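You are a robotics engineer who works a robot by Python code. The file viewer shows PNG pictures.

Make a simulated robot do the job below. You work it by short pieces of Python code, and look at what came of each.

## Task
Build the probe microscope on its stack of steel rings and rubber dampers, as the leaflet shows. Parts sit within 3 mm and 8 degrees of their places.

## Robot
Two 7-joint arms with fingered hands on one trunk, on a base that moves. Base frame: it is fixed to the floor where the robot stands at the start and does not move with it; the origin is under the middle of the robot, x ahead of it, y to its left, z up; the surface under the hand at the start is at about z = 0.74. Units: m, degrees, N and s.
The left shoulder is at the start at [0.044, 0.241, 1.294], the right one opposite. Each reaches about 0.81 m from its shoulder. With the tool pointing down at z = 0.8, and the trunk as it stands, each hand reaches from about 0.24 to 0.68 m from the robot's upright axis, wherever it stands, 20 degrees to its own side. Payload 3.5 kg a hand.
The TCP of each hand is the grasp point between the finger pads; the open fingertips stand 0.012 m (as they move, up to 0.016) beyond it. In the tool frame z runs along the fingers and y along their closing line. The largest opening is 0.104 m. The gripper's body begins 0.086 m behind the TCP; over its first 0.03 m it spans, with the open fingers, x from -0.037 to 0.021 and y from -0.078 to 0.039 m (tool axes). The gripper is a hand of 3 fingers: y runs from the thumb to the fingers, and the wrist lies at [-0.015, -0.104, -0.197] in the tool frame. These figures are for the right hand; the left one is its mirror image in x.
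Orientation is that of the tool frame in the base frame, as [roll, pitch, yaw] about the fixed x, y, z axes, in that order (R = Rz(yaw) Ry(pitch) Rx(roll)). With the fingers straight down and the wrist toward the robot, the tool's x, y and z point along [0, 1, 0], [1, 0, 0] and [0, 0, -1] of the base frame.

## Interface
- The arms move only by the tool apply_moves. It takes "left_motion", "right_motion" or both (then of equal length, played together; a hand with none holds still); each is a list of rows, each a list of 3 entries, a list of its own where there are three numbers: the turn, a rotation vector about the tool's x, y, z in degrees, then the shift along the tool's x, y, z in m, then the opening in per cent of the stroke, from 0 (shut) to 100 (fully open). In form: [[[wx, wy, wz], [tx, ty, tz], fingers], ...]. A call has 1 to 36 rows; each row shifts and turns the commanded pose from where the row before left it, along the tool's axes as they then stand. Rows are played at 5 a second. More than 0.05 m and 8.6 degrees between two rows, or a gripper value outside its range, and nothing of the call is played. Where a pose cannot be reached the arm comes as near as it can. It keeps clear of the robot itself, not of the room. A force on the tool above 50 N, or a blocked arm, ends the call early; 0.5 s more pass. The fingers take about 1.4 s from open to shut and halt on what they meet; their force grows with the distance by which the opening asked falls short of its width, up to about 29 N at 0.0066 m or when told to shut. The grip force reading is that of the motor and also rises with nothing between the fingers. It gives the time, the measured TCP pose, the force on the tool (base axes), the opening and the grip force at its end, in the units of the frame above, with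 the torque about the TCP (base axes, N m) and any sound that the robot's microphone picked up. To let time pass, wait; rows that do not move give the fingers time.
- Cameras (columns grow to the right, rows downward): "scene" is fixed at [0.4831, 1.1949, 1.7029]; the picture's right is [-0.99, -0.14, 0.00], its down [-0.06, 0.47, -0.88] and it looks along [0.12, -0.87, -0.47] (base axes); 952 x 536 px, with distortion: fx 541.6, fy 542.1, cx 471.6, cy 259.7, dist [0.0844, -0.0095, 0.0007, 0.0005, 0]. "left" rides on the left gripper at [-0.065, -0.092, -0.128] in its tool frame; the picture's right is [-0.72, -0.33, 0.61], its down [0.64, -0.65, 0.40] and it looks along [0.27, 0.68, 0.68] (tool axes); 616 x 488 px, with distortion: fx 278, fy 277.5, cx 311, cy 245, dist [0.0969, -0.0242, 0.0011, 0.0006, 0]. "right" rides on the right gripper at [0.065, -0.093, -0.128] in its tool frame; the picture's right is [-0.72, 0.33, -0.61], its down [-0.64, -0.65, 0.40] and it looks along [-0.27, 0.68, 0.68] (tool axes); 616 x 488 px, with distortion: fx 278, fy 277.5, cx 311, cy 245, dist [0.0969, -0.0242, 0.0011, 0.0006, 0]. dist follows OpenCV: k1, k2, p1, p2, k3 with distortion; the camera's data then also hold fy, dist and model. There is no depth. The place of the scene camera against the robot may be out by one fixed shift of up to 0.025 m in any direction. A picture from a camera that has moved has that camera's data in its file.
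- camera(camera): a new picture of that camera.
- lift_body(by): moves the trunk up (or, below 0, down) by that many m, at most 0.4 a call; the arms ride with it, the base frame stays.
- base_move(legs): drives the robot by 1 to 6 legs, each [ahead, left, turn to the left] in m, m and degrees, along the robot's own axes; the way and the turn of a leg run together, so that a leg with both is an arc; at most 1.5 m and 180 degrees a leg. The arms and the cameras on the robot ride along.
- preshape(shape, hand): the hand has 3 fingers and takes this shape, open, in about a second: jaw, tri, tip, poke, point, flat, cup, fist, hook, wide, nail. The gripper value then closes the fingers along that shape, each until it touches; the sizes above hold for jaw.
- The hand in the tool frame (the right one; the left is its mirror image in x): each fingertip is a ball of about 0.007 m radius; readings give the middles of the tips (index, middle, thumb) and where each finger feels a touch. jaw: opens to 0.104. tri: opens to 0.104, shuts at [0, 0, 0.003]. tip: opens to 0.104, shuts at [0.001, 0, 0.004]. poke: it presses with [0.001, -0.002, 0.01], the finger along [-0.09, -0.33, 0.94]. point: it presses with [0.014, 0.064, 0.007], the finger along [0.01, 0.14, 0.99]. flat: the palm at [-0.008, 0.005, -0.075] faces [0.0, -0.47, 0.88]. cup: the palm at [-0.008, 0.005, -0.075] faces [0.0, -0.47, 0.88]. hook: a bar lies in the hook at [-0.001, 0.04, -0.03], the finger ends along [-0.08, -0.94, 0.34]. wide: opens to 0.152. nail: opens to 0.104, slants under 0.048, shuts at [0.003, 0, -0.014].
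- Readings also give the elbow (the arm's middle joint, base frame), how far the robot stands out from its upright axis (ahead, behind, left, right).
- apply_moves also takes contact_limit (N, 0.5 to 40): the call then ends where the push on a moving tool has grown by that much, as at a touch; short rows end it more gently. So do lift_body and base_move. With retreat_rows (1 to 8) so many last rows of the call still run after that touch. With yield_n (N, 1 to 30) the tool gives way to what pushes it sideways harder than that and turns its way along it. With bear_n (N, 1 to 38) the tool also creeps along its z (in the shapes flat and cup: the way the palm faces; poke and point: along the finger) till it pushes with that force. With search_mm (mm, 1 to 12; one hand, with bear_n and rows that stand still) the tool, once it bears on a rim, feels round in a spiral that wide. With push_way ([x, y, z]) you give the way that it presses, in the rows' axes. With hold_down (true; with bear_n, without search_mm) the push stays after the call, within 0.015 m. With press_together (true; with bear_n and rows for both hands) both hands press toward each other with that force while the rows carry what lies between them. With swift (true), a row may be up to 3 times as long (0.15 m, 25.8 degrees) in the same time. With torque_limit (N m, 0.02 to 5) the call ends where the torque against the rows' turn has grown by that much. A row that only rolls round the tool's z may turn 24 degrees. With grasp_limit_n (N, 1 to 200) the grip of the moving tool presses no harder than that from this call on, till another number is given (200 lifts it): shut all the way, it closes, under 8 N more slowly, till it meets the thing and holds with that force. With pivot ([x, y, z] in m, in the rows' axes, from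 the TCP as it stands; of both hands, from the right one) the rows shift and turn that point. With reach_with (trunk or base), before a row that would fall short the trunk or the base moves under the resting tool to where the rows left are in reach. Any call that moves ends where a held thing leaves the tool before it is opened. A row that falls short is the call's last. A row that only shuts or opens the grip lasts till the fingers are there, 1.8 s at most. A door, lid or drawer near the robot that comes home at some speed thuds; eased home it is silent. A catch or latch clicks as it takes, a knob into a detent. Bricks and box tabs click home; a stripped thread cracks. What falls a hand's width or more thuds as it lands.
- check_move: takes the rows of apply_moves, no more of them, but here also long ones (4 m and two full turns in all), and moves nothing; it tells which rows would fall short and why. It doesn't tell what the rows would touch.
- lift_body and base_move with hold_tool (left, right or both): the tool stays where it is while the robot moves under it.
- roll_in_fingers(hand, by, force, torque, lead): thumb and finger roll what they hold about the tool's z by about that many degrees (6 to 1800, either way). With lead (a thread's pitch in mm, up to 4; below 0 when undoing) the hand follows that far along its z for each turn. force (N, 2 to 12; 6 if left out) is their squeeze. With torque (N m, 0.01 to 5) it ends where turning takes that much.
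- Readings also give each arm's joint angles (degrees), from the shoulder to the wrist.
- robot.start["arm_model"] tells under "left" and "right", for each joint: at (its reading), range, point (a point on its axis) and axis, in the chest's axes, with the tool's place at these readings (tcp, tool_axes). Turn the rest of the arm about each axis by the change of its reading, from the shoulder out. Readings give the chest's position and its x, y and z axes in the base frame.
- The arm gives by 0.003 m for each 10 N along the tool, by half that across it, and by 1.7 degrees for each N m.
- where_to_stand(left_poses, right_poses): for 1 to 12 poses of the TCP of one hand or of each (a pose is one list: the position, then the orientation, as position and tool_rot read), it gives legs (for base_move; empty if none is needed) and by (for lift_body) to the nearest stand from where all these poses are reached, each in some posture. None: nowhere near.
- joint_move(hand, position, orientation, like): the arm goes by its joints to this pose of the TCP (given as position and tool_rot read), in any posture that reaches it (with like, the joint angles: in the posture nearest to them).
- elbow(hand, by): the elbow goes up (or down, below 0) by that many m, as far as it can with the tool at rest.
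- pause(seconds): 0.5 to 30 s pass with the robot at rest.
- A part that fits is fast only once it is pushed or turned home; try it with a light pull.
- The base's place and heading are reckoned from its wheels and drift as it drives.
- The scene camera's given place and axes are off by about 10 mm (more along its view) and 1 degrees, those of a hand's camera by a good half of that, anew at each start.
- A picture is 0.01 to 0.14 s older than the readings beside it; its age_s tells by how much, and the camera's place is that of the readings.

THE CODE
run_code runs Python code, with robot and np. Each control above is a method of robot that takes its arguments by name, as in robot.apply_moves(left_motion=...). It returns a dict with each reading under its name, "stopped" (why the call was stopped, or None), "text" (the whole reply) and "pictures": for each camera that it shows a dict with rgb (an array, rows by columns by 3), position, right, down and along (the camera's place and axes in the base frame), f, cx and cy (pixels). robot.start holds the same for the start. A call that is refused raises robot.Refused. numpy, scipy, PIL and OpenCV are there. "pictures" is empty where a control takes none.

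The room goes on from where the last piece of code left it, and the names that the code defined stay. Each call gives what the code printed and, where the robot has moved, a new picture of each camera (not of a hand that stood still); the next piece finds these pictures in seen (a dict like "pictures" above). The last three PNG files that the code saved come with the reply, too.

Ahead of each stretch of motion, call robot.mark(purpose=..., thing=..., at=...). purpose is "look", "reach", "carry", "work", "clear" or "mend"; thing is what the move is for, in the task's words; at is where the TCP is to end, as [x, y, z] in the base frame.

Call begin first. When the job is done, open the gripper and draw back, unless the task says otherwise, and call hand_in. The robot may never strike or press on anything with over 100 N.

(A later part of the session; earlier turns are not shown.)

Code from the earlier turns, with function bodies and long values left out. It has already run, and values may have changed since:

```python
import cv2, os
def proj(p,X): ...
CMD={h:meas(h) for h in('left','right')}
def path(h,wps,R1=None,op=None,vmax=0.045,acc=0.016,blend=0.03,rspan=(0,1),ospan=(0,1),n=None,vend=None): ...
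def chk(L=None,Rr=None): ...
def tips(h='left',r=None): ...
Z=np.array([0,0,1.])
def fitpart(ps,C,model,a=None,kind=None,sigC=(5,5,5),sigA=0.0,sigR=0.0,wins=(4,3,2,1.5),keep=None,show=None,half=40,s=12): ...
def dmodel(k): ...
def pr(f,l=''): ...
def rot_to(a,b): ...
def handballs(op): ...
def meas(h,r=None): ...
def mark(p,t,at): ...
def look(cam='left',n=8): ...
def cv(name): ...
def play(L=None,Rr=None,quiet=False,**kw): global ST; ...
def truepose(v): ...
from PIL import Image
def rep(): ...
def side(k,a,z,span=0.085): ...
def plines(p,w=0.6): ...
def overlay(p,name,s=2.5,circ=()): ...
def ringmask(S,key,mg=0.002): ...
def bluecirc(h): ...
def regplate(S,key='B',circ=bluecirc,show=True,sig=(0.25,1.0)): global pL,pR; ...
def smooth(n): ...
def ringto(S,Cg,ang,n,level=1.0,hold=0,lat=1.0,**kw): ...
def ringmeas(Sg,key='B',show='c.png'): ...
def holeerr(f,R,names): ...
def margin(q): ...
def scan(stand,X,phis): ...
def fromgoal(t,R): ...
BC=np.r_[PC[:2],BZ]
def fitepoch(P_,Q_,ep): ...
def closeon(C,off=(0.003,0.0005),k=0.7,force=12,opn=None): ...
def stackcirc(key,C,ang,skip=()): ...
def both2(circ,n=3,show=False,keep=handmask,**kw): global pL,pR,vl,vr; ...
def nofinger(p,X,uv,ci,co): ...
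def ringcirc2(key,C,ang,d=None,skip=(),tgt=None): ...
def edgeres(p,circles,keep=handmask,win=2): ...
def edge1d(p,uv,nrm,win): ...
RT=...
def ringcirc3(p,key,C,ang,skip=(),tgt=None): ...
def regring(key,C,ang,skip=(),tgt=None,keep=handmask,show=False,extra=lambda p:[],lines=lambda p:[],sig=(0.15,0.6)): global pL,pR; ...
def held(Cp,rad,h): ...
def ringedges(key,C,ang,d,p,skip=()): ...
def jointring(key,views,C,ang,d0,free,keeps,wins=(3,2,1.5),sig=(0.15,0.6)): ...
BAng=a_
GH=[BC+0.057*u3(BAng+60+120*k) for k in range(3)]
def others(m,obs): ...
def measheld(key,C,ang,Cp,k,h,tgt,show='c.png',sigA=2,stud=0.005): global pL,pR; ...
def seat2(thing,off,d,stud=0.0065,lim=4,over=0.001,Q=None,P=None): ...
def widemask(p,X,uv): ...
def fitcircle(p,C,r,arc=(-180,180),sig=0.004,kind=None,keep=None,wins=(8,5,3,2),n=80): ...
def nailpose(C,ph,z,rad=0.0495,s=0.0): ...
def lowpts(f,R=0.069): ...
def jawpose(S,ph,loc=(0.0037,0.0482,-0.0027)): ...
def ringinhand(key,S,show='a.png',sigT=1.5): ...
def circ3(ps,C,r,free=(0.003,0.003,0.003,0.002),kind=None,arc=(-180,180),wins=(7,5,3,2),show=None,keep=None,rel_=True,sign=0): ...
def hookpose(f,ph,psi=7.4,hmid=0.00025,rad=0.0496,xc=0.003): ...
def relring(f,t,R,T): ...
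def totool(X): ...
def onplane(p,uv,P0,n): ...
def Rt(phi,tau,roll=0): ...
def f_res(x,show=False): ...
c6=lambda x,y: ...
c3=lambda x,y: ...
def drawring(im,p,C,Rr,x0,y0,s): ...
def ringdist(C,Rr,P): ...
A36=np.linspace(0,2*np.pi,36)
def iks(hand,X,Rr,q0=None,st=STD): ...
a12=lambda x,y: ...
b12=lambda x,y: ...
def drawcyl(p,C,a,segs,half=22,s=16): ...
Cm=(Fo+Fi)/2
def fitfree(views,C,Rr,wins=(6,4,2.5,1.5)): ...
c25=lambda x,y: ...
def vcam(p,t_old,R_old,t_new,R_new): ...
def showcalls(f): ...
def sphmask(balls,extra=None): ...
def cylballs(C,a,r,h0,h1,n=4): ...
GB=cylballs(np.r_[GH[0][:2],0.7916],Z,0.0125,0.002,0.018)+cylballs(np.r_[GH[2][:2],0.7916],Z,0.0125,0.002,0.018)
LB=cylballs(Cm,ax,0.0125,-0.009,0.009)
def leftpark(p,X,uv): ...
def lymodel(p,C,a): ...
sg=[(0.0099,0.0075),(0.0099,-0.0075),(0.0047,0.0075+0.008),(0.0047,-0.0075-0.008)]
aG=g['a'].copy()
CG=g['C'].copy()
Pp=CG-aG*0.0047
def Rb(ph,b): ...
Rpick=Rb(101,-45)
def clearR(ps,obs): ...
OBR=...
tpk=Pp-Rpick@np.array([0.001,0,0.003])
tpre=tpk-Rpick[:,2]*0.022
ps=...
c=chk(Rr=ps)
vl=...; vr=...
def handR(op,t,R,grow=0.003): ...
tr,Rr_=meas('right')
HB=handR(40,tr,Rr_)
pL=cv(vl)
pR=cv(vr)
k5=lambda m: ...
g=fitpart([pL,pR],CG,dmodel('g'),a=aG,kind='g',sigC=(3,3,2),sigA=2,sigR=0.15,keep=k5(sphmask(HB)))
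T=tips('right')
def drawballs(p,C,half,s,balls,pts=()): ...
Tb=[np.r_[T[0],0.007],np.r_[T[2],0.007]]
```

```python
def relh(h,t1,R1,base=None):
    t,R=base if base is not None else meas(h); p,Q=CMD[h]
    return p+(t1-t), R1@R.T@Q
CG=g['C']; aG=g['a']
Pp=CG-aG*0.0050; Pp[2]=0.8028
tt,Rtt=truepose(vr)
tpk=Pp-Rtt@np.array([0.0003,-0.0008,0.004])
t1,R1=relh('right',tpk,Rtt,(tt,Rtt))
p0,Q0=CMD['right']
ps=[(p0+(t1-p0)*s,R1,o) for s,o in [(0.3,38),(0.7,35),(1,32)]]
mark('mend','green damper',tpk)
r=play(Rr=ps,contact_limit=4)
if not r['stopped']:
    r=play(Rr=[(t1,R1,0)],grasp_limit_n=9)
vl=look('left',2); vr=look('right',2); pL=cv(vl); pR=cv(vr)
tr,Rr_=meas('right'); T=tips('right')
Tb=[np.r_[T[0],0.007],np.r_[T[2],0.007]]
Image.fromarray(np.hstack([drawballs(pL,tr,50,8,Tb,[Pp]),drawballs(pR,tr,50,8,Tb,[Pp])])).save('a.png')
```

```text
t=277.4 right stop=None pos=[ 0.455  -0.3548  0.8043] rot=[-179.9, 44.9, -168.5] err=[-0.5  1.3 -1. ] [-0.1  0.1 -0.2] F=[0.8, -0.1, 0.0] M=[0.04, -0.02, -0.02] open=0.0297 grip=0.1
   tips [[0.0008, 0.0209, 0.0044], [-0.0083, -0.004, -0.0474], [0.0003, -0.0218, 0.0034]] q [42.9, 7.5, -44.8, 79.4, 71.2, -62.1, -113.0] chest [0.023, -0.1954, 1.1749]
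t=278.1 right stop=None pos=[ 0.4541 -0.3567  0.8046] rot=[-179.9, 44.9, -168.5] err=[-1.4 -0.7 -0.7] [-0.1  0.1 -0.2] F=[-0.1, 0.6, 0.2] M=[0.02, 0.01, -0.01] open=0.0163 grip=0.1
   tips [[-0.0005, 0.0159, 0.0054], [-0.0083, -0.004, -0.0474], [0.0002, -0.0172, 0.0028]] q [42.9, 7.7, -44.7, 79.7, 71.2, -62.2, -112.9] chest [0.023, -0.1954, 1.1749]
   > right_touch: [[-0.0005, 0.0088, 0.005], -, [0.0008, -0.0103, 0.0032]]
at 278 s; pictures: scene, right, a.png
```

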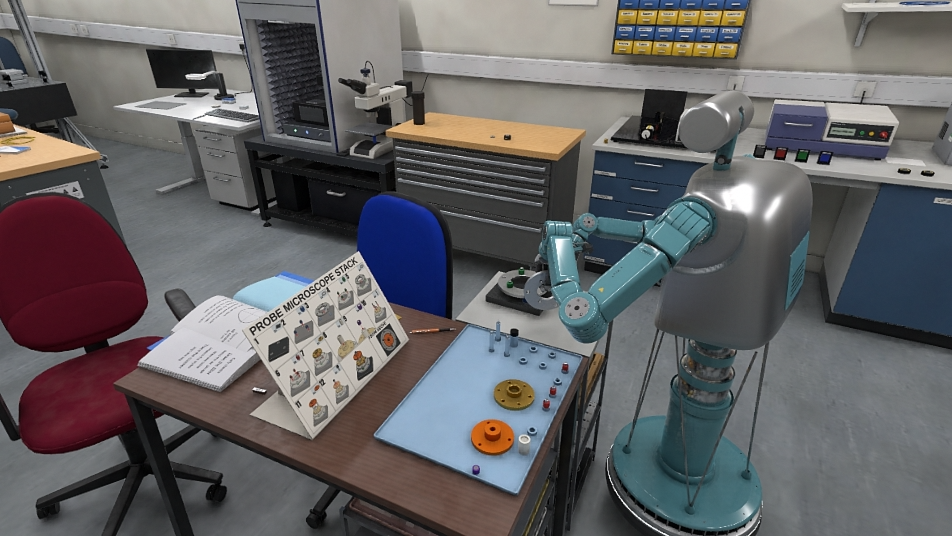

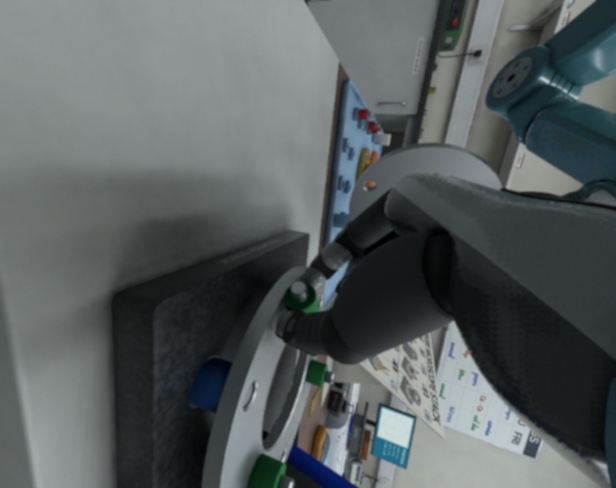

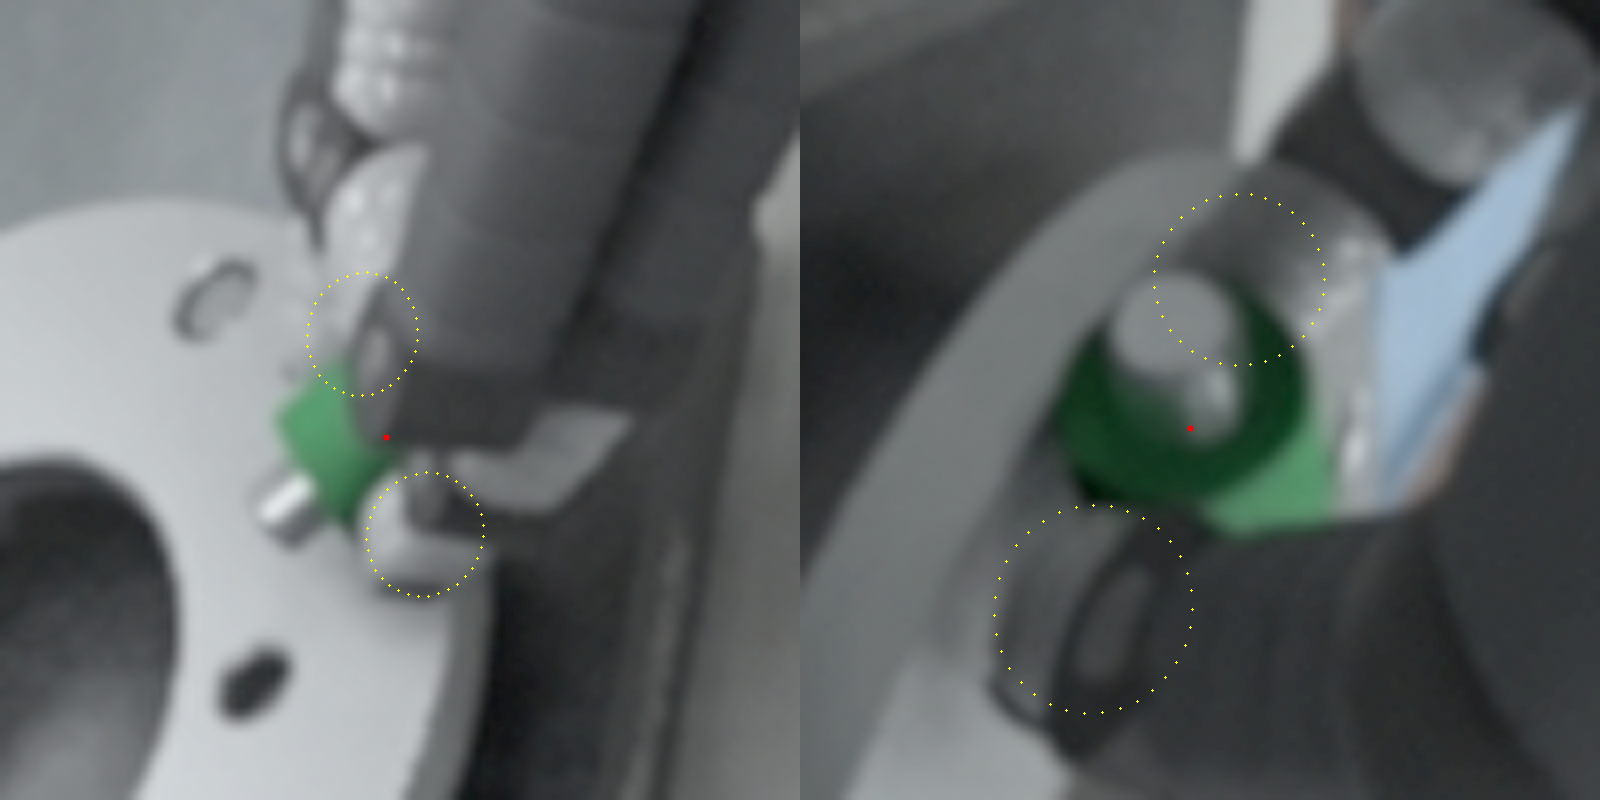

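```python
p0,Q0=CMD['right']
r=play(Rr=[(p0,Q0,0)]*2)
vl=look('left',2); vr=look('right',2)
tr,Rr_=meas('right'); T=tips('right')
HB=handR(18,tr,Rr_,0.0015)
jr=jointring('B',[vl,vr],BC,BAng,RT['B'],{},[sphmask(GB+LB+HB,leftpark),sphmask(GB+LB+HB)])
pL=cv(vl); pR=cv(vr)
g=fitpart([pL,pR],CG,dmodel('g'),a=aG,kind='g',sigC=(3,3,2),sigA=4,sigR=0.1,keep=k5(sphmask(handR(18,tr,Rr_,-0.001))),show='b.png'); pr(g)
tt,Rtt=truepose(vr)
print('in tool',Rtt.T@(g['C']-tt),Rtt.T@g['a'])
Image.fromarray(np.hstack([drawcyl(pL,g['C']-g['a']*0.0072,g['a'],sg,26,12),drawcyl(pR,g['C']-g['a']*0.0072,g['a'],sg,26,12)])).save('a.png')
```

```text
t=279.0 right stop=None pos=[ 0.4545 -0.3568  0.8043] rot=[-179.8, 44.9, -168.4] err=[-0.6 -0.6 -0.8] [-0.2  0.1 -0.2] F=[-0.2, 1.0, -0.4] M=[-0.02, -0.01, 0.0] open=0.0149 grip=8.8
   tips [[0.0008, 0.012, 0.004], [-0.0084, -0.0041, -0.0512], [-0.0003, -0.0164, 0.0031]] q [42.9, 7.6, -44.8, 79.5, 71.2, -62.2, -113.0] chest [0.023, -0.1954, 1.1749]
   > right_mean force: [-0.07, 0.01, 0.04]
   > right_touch: [[0.0, 0.0093, 0.0031], -, [0.0002, -0.0104, 0.0034]]
left141 [ 0.03 -0.04 -0.1 ] [-0.5  0.5  0.5] mad 0.22 cf:0.8 cn:0.1 i1f:0.6 i1n:-0.2 o0f:1.2 o0n:1.0 o2f:0.7 o2n:0.1 of:-0.0 on:-0.2
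right142 [ 0.05 -0.    0.08] [-1.3 -0.3 -0.4] mad 0.27 cf:-3.3 cn:-0.0 o0f:-0.5 o0n:1.0 o2f:-0.5 o2n:0.1 of:0.0 on:-0.4
[ 0.5394 -0.3572  0.7916] -19.3 {'ro': np.float64(85.64), 'ri': np.float64(43.62), 'ho': np.float64(6.11), 'hi': np.float64(5.01), 'c': 0.8, 'Ro': np.float64(72.18), 'Ri': np.float64(57.0), 'e_on': np.float64(-0.55), 'e_f': np.float64(-0.38)}
 [ 0.4541 -0.357   0.8008] tilt [-55.5 -14.3] dr 0.03 n [9, 13] mad 0.17 sd [0.15 0.16 0.14] [3.9 1.8]
in tool [0.0016 0.0006 0.0017] [ 0.7062 -0.064  -0.7051]
at 279 s; pictures: scene, b.png, a.png
```

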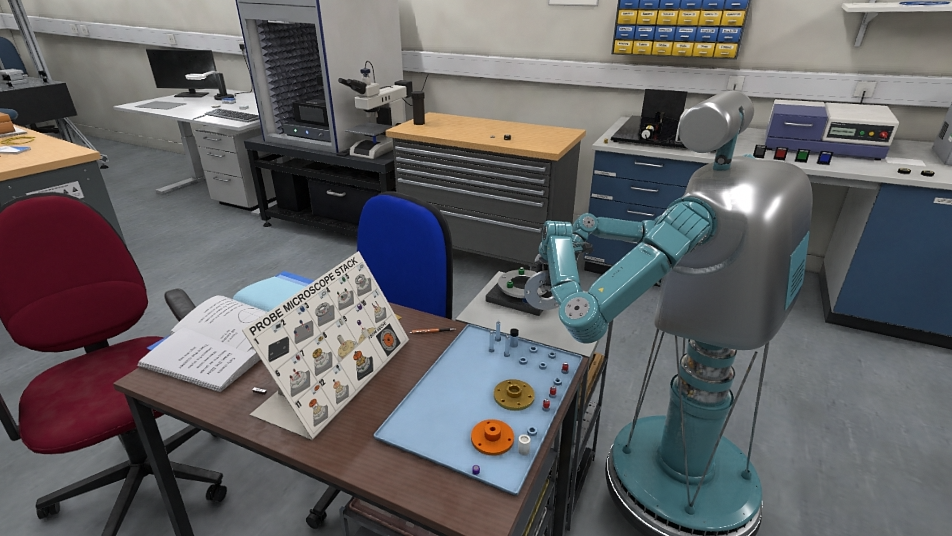

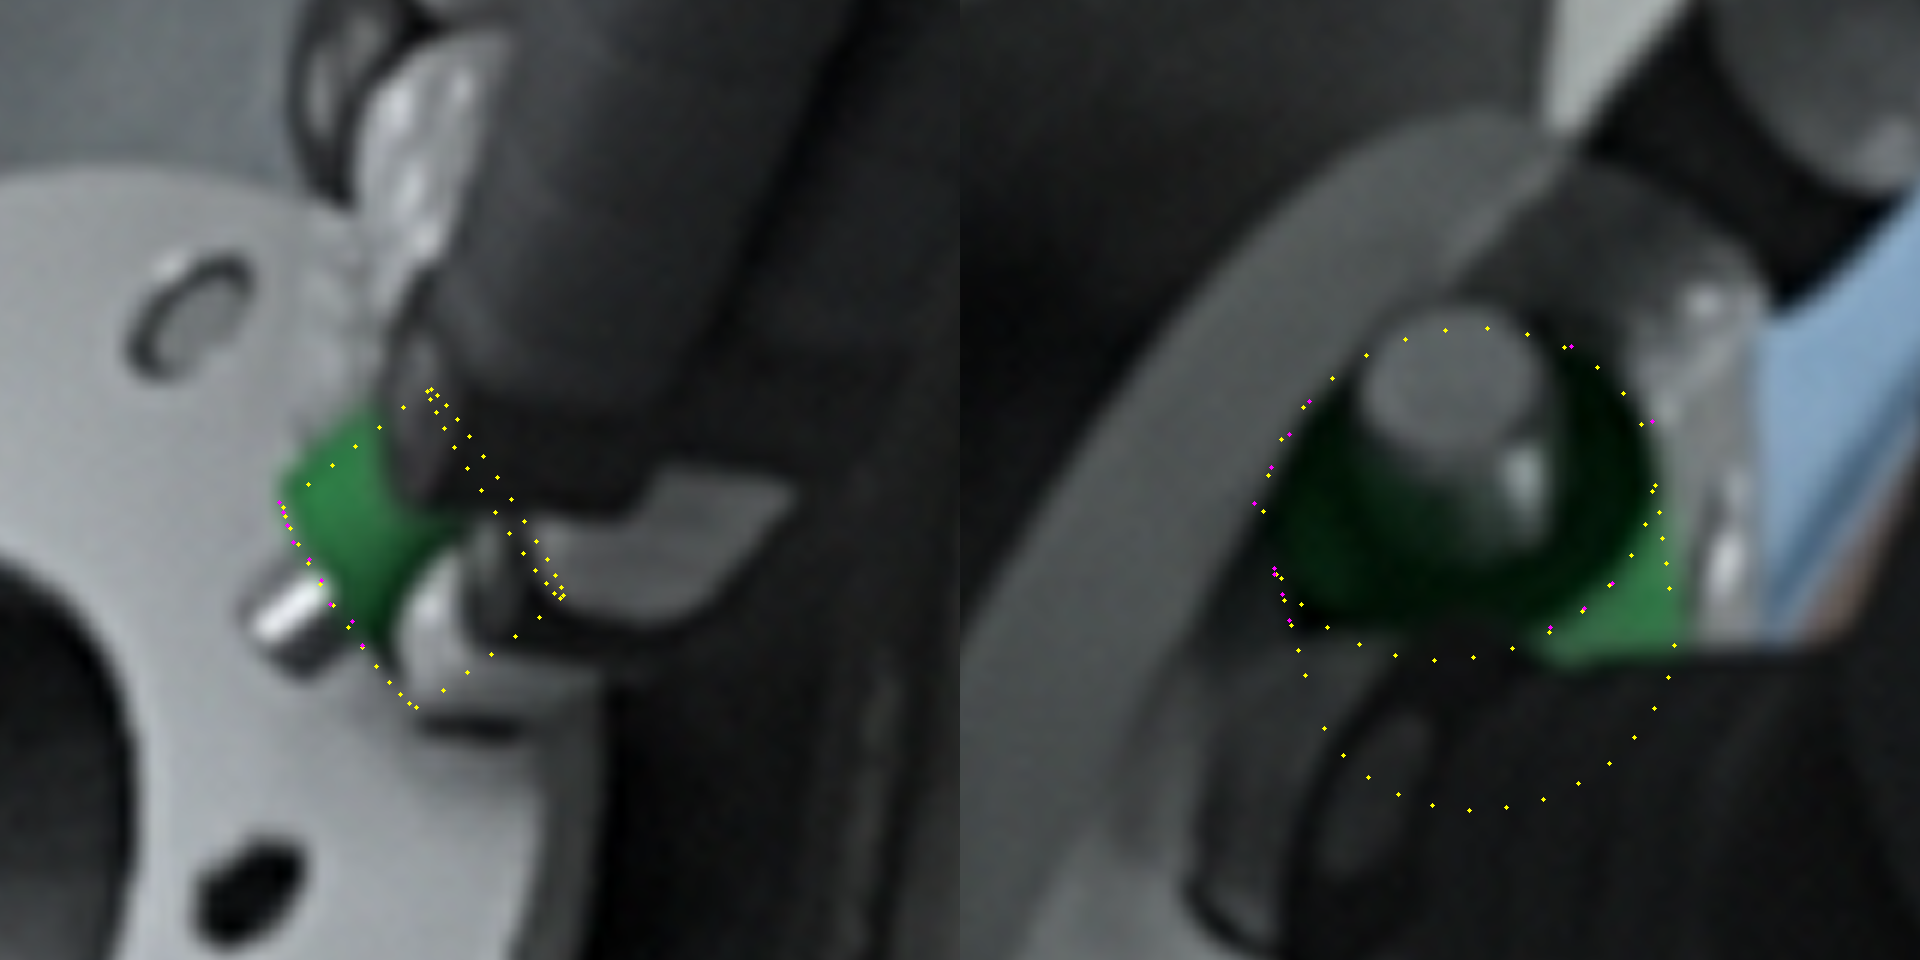

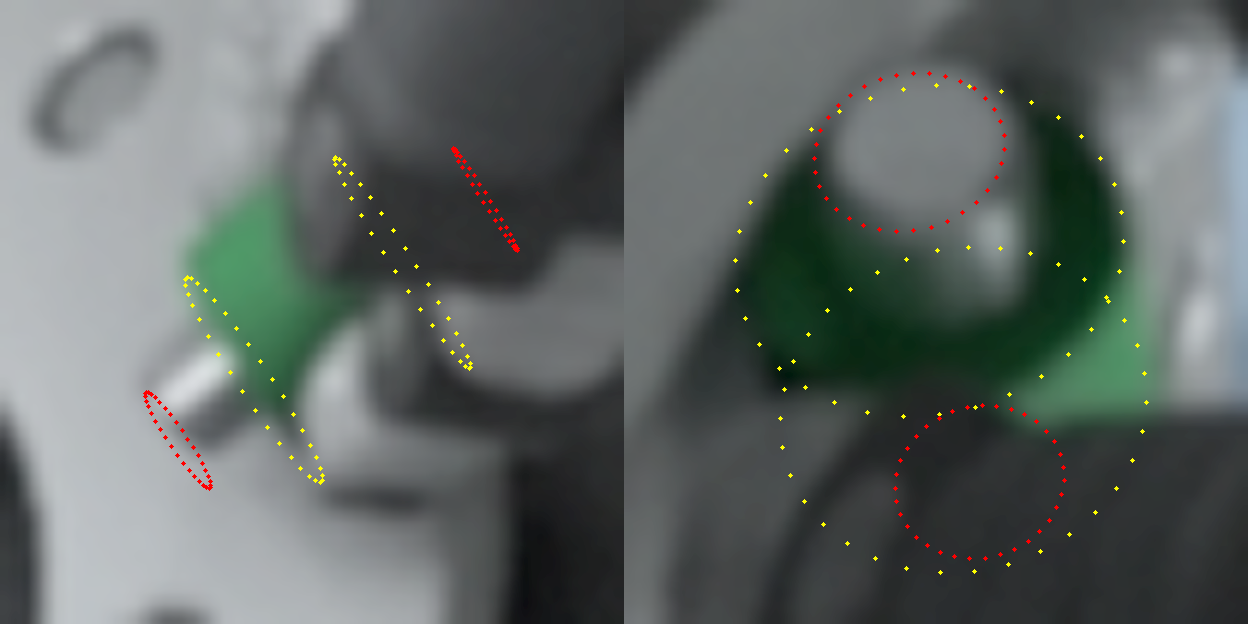

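```python
locG=np.array([0.0025,-0.0005,0.001])
Rpl=Rb(0,45); H1=np.r_[GH[1][:2],0.7916]
tpl=H1+Z*0.031-Rpl@locG
t1,R1=relh('right',tpl,Rpl)
p0,Q0=CMD['right']
ps=path('right',[p0+Z*0.032,np.r_[t1[:2],p0[2]+0.034],t1],R1,0,vmax=0.03,acc=0.008,blend=0.015,rspan=(0.12,0.95))
def clearR(ps,obs):
    best={}
    for p,Q,o in ps:
        B=handballs(max(o,16)).copy(); B[:,0]*=-1; B[:15,0]=0
        B=np.r_[B[:15],B[30:],[[-0.011,0.03,-0.035,0.011],[-0.009,-0.003,-0.047,0.009]]]
        X=p+B[:,:3]@Q.T
        for n,(x,y,rr,z) in obs.items():
            dh=np.maximum(np.hypot(X[:,0]-x,X[:,1]-y)-rr,0); dz=np.maximum(X[:,2]-z,0)
            best[n]=min(best.get(n,999),round(float((np.hypot(dh,dz)-B[:,3]).min())*1000,1))
    return best
OBR.pop('G1',None)
print(len(ps),clearR(ps,OBR)); print([round((p+Q@(locG-np.array([0.707,0,-0.707])*0.023))[2],3) for p,Q,o in ps])
c=chk(Rr=ps)
if 'every row is in reach' in c['text']:
    mark('mend','green damper',t1)
    r=play(Rr=ps)
    vl=look('left',3); vr=look('right',3); pL=cv(vl); pR=cv(vr)
    tr,Rr_=meas('right'); Cg=tr+Rr_@locG
    Image.fromarray(np.hstack([drawcyl(pL,Cg-Z*0.0075,Z,sg,40,8),drawcyl(pR,Cg-Z*0.0075,Z,sg,40,8)])).save('a.png')
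```

```text
23 {'ST': 3.9, 'G0': 58.5, 'G2': 37.4, 'plate': 30.8, 'cart': 50.4, 'L': 49.9}
[np.float64(0.803), np.float64(0.805), np.float64(0.807), np.float64(0.811), np.float64(0.813), np.float64(0.815), np.float64(0.817), np.float64(0.819), np.float64(0.821), np.float64(0.822), np.float64(0.822), np.float64(0.821), np.float64(0.82), np.float64(0.819), np.float64(0.818), np.float64(0.817), np.float64(0.815), np.float64(0.812), np.float64(0.808), np.float64(0.805), np.float64(0.802), np.float64(0.801), np.float64(0.8)]
every row is in reach
right fingertips at the last pose, as now bent (base frame): [[0.494, -0.332, 0.82], [0.477, -0.379, 0.853], [0.465, -0.333, 0.821]]
t=284.1 right stop=None pos=[ 0.4875 -0.341   0.8237] rot=[179.3, -44.7, 91.0] err=[ 0.9 -0.7  1.6] [-0.2 -0.4 -0. ] F=[0.1, 0.2, 0.3] M=[0.0, 0.0, 0.01] open=0.0143 grip=9.1
   tips [[0.0008, 0.012, 0.004], [-0.0082, -0.0028, -0.0589], [-0.0003, -0.0164, 0.0031]] q [45.1, -0.5, -37.2, 67.0, 60.2, -55.5, 8.8] chest [0.0218, -0.1961, 1.1774]
   > right_touch: [[-0.0003, 0.0089, 0.0041], -, [0.0015, -0.0113, 0.0036]]
at 284 s; pictures: scene, right, a.png
```

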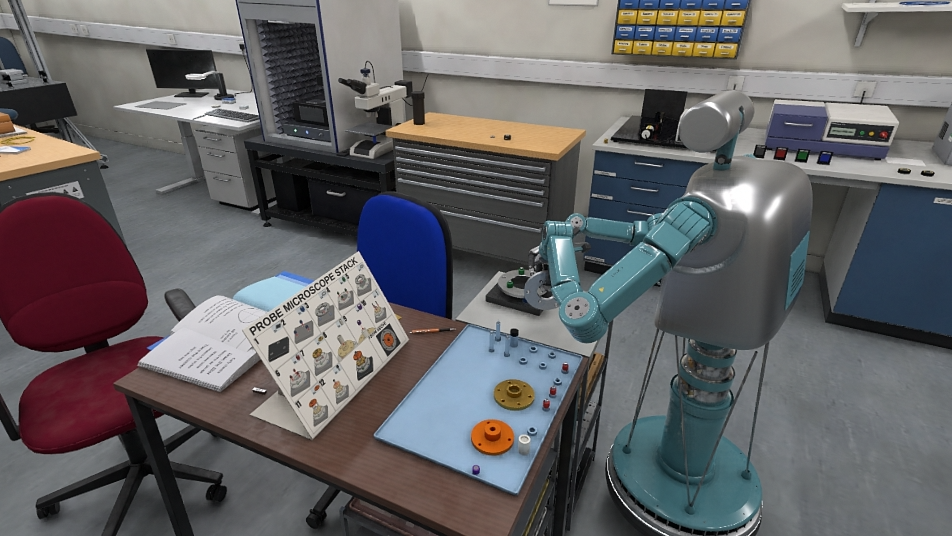

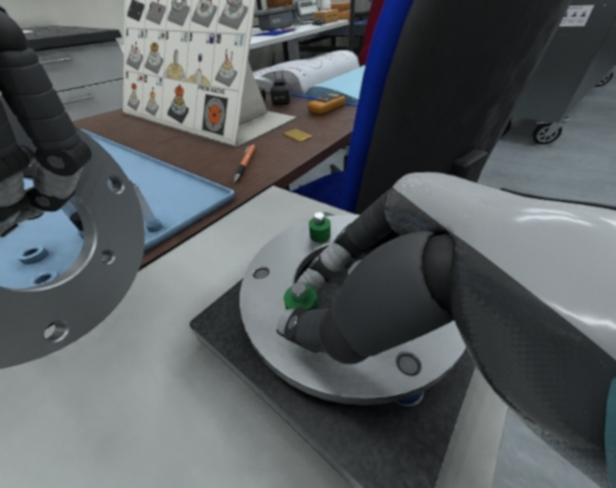

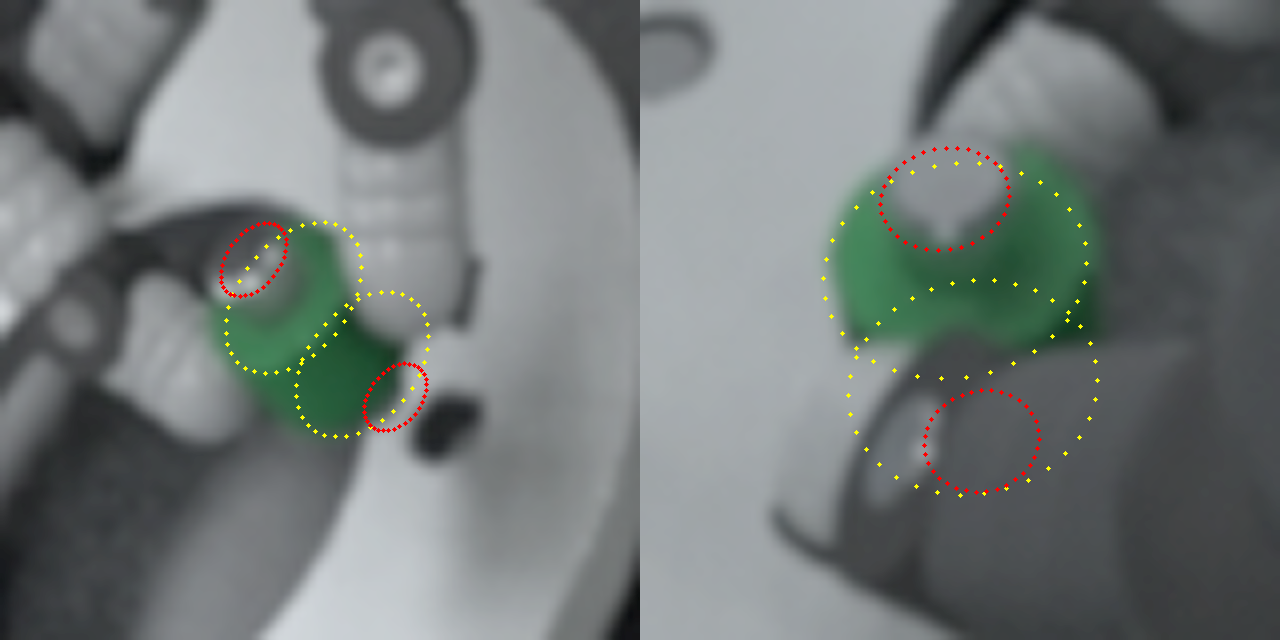

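```python
def measR(Cg,a,sigA=3):
    global pL,pR
    tr,Rr_=meas('right')
    HB=handR(16,tr,Rr_,0.002); DB=cylballs(Cg,Z,0.0125,-0.018,0.004)
    lp=lambda p,X,uv: uv[:,1]<np.where(uv[:,0]<275,180+(uv[:,0]-205)*0.68,219)-3
    jointring('B',[vl,vr],BC,BAng,RT['B'],{},[sphmask(GB+DB+HB,lp),sphmask(GB+DB+HB)])
    pL=cv(vl); pR=cv(vr)
    T=tips('right')
    FB=[np.r_[T[0],0.0082],np.r_[T[2],0.0085]]+handR(16,tr,Rr_,0.0)[1:]+[np.r_[Cg+Z*0.005,0.0062]]
    g=fitpart([pL,pR],Cg,dmodel('g'),a=a,kind='g',sigC=(3,3,2),sigA=sigA,sigR=0.1,keep=k5(sphmask(FB)),show='b.png'); pr(g)
    print('top',(g['C']-H1)*1000,'tip',(g['C']-g['a']*0.0228-H1)*1000)
    Image.fromarray(np.hstack([drawcyl(pL,g['C']-g['a']*0.0072,g['a'],sg,26,14),drawcyl(pR,g['C']-g['a']*0.0072,g['a'],sg,26,14)])).save('a.png')
    return g
g=measR(Cg+np.array([0.0008,0,0.0005]),Z)
```

```text
left143 [ 0.1   0.   -0.16] [-0.2  0.1  0.8] mad 0.17 cf:1.1 cn:0.2 i1f:0.4 i1n:-0.1 o0f:1.0 o0n:1.0 of:0.2 on:0.1
right144 [ 0.08 -0.12 -0.03] [ 0.3 -0.3  0.9] mad 0.25 cf:-0.3 o1f:-0.0 o1n:0.3 of:0.2 on:0.1
[ 0.5394 -0.3572  0.7916] -19.3 {'ro': np.float64(85.64), 'ri': np.float64(43.62), 'ho': np.float64(6.11), 'hi': np.float64(5.01), 'c': 0.8, 'Ro': np.float64(72.18), 'Ri': np.float64(57.0), 'e_on': np.float64(-0.55), 'e_f': np.float64(-0.38)}
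 [ 0.489  -0.3388  0.8246] tilt [-1.9 -0.2] dr 0.06 n [19, 8] mad 0.11 sd [0.13 0.11 0.14] [1.  0.8]
top [ 3.3523 -0.4545 32.9881] tip [ 4.0915 -0.3802 10.2002]
at 284 s; pictures: b.png, a.png
```

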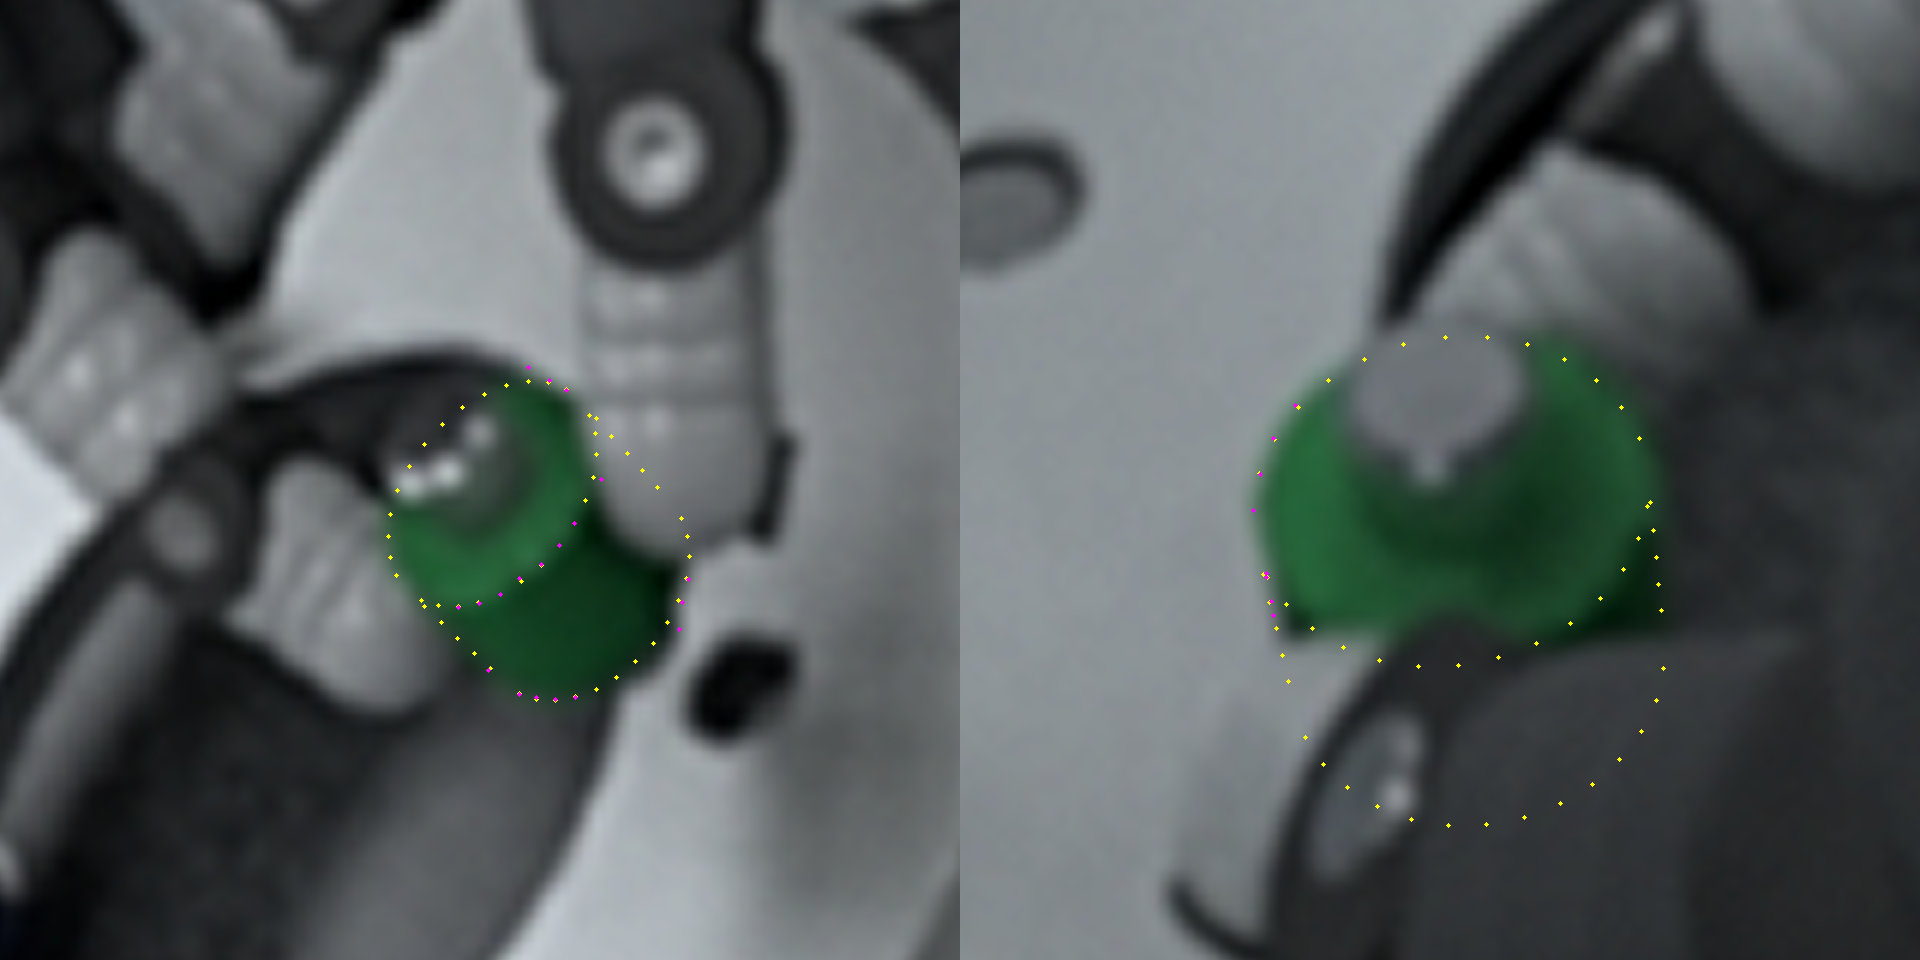

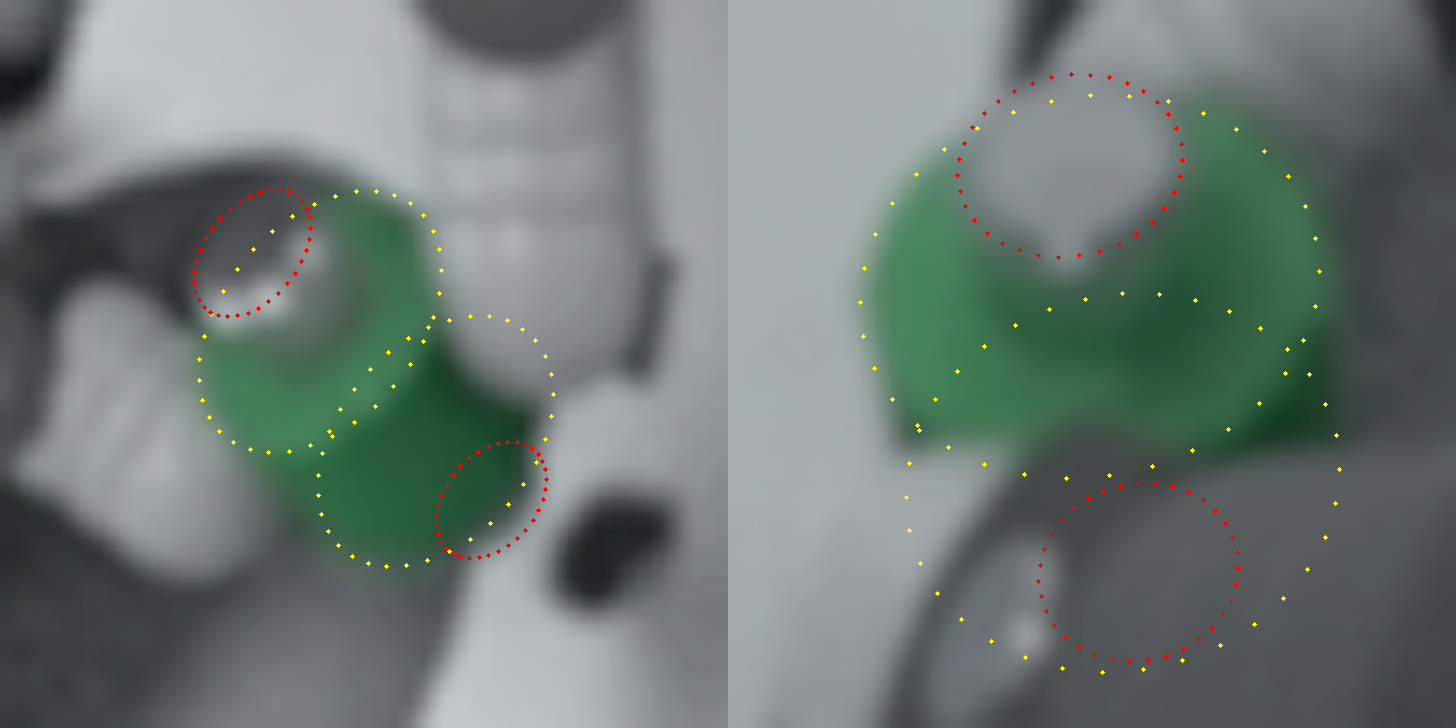

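```python
p0,Q0=CMD['right']
d=np.array([-0.0040,0.0005,-0.0073])
mark('mend','green damper',p0+d)
r=play(Rr=[(p0+d*np.array([0.6,0.6,0.35]),Q0,0),(p0+d,Q0,0)])
vl=look('left',3); vr=look('right',3)
g=measR(g['C']+d,g['a'],2)
```

```text
t=284.9 right stop=None pos=[ 0.4835 -0.3395  0.8148] rot=[179.5, -45.1, 90.6] err=[ 0.7  0.5 -0.4] [ 0.2 -0.1 -0.3] F=[0.2, 0.9, -0.8] M=[0.02, -0.01, 0.07] open=0.0143 grip=8.7
   tips [[-0.0002, 0.0134, 0.0037], [-0.0082, -0.0028, -0.0589], [-0.0003, -0.0164, 0.0031]] q [43.9, -0.1, -37.1, 67.2, 60.7, -55.0, 7.9] chest [0.0218, -0.1961, 1.1774]
   > right_touch: [[-0.0002, 0.0091, 0.0038], -, [0.0001, -0.0109, 0.0033]]
left145 [ 0.08 -0.05  0.02] [-0.1 -0.1  0.4] mad 0.21 cf:1.1 cn:0.1 o0f:1.2 o0n:1.0 of:0.1 on:0.1
right146 [ 0.03 -0.08 -0.11] [ 0.1 -0.4  0.7] mad 0.28 cf:-0.1 cn:-0.6 o1f:0.2 o1n:0.4 of:0.4 on:0.1
[ 0.5394 -0.3572  0.7916] -19.3 {'ro': np.float64(85.64), 'ri': np.float64(43.62), 'ho': np.float64(6.11), 'hi': np.float64(5.01), 'c': 0.8, 'Ro': np.float64(72.18), 'Ri': np.float64(57.0), 'e_on': np.float64(-0.55), 'e_f': np.float64(-0.38)}
 [ 0.4837 -0.3386  0.8175] tilt [-2.  -0.2] dr 0.05 n [25, 7] mad 0.14 sd [0.15 0.1  0.12] [1.  0.7]
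top [-1.9228 -0.2721 25.869 ] tip [-1.1366 -0.2056  3.0827]
at 285 s; pictures: scene, right, b.png, a.png
```

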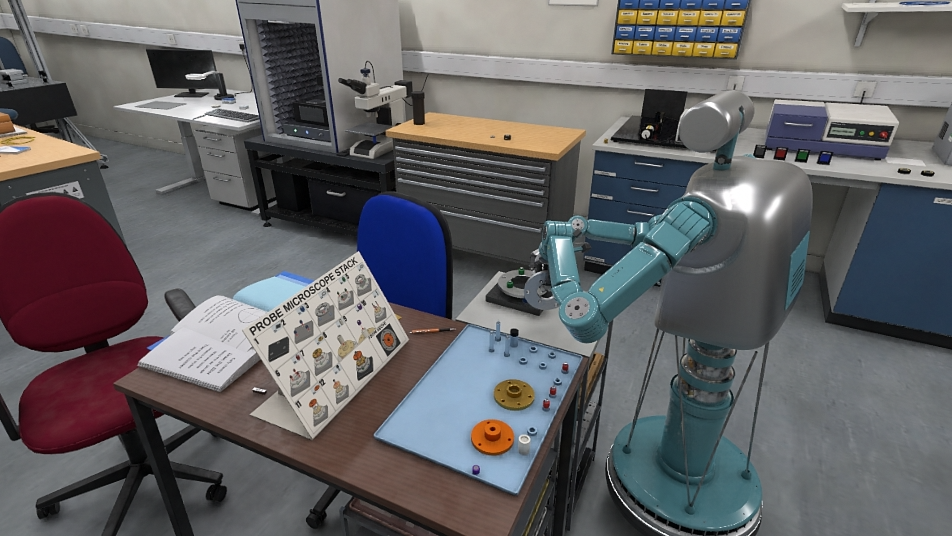

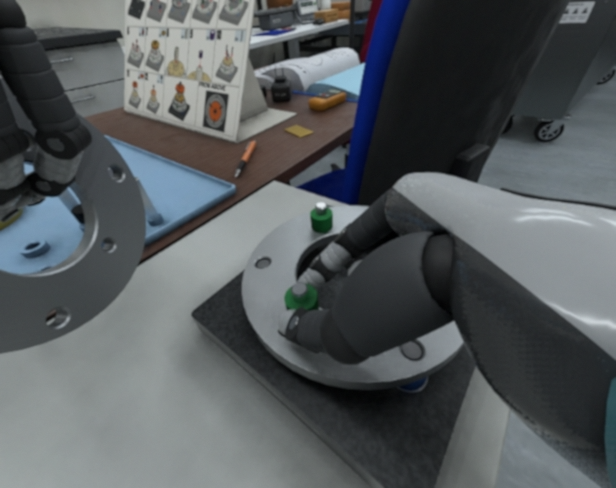

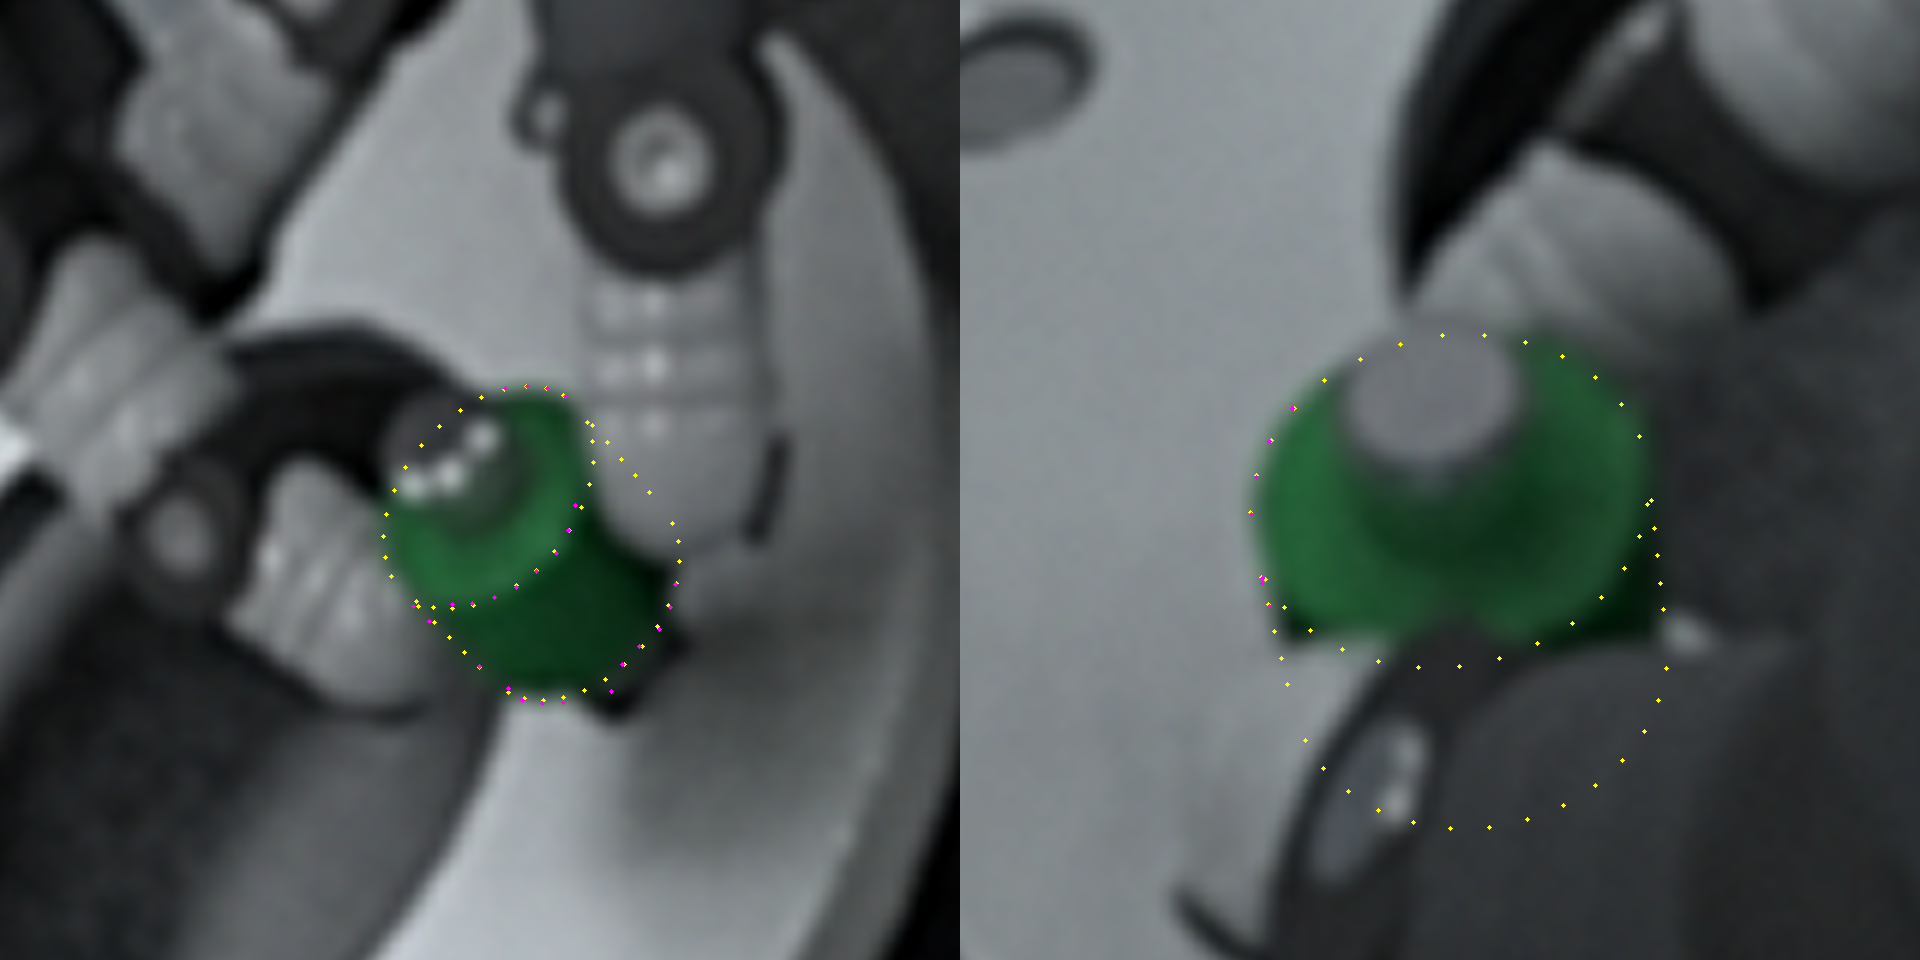

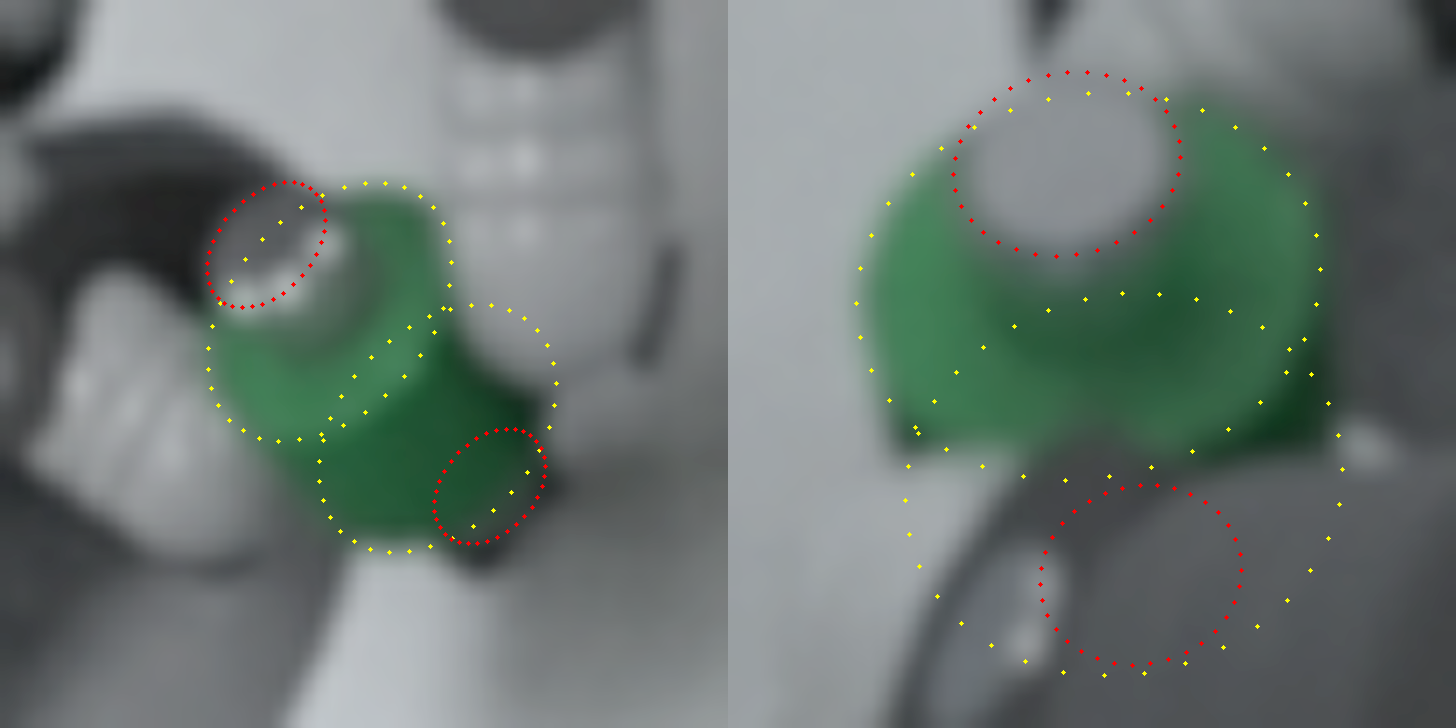

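```python
p0,Q0=CMD['right']; z0=meas('right')[0][2]
steps=[(0.0011,0.0001,0.0008),(0.0011,0.0001,0.0032),(0.0012,0.0001,0.006),(0.0015,0.0002,0.009),(0.0017,0.0002,0.0118)]
mark('mend','green damper',p0-Z*0.011)
r=play(Rr=[(p0+np.array([x,y,-z]),Q0,0) for x,y,z in steps],contact_limit=3.5)
vl=look('left',3); vr=look('right',3)
g=measR(g['C']+np.array([0.0015,0,meas('right')[0][2]-z0]),g['a'],2)
```

```text
t=286.4 right stop=stopped in row 5 (right hand): the force on the tool changed by as much as was asked; the commanded pose now lies on the row's line, as far along as the tool got pos=[ 0.4846 -0.341   0.8111] rot=[179.6, -45.2, 90.6] err=[-0.1 -1.3  7.8] [ 0.3 -0.1 -0.2] F=[-1.2, -0.6, 1.7] M=[-0.01, 0.02, -0.03] open=0.0147 grip=9.1
   tips [[0.0002, 0.013, 0.0043], [-0.0082, -0.0028, -0.0589], [-0.0003, -0.0164, 0.0031]] q [44.1, -0.6, -37.0, 65.6, 61.2, -54.5, 6.7] chest [0.0216, -0.1961, 1.1774]
   > right_touch: [[-0.0005, 0.0089, 0.0044], -, [-0.0005, -0.0111, 0.0031]]
left147 [ 0.1  -0.04 -0.01] [-0.2 -0.1  0.5] mad 0.15 cf:1.1 cn:0.0 o0f:1.1 o0n:0.8 of:0.1 on:0.3
right148 [ 0.09 -0.06 -0.1 ] [-0.  -0.3  0.8] mad 0.23 cf:-0.2 cn:-0.6 o1f:-0.0 o1n:0.3 of:0.3 on:0.2
[ 0.5394 -0.3572  0.7916] -19.3 {'ro': np.float64(85.64), 'ri': np.float64(43.62), 'ho': np.float64(6.11), 'hi': np.float64(5.01), 'c': 0.8, 'Ro': np.float64(72.18), 'Ri': np.float64(57.0), 'e_on': np.float64(-0.55), 'e_f': np.float64(-0.38)}
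 [ 0.4852 -0.3381  0.8137] tilt [-3.1 -0.4] dr 0.01 n [22, 9] mad 0.09 sd [0.11 0.1  0.14] [1.  0.7]
top [-0.4823  0.1672 22.0798] tip [ 0.759   0.3199 -0.6859]
at 286 s; pictures: scene, right, b.png, a.png
```

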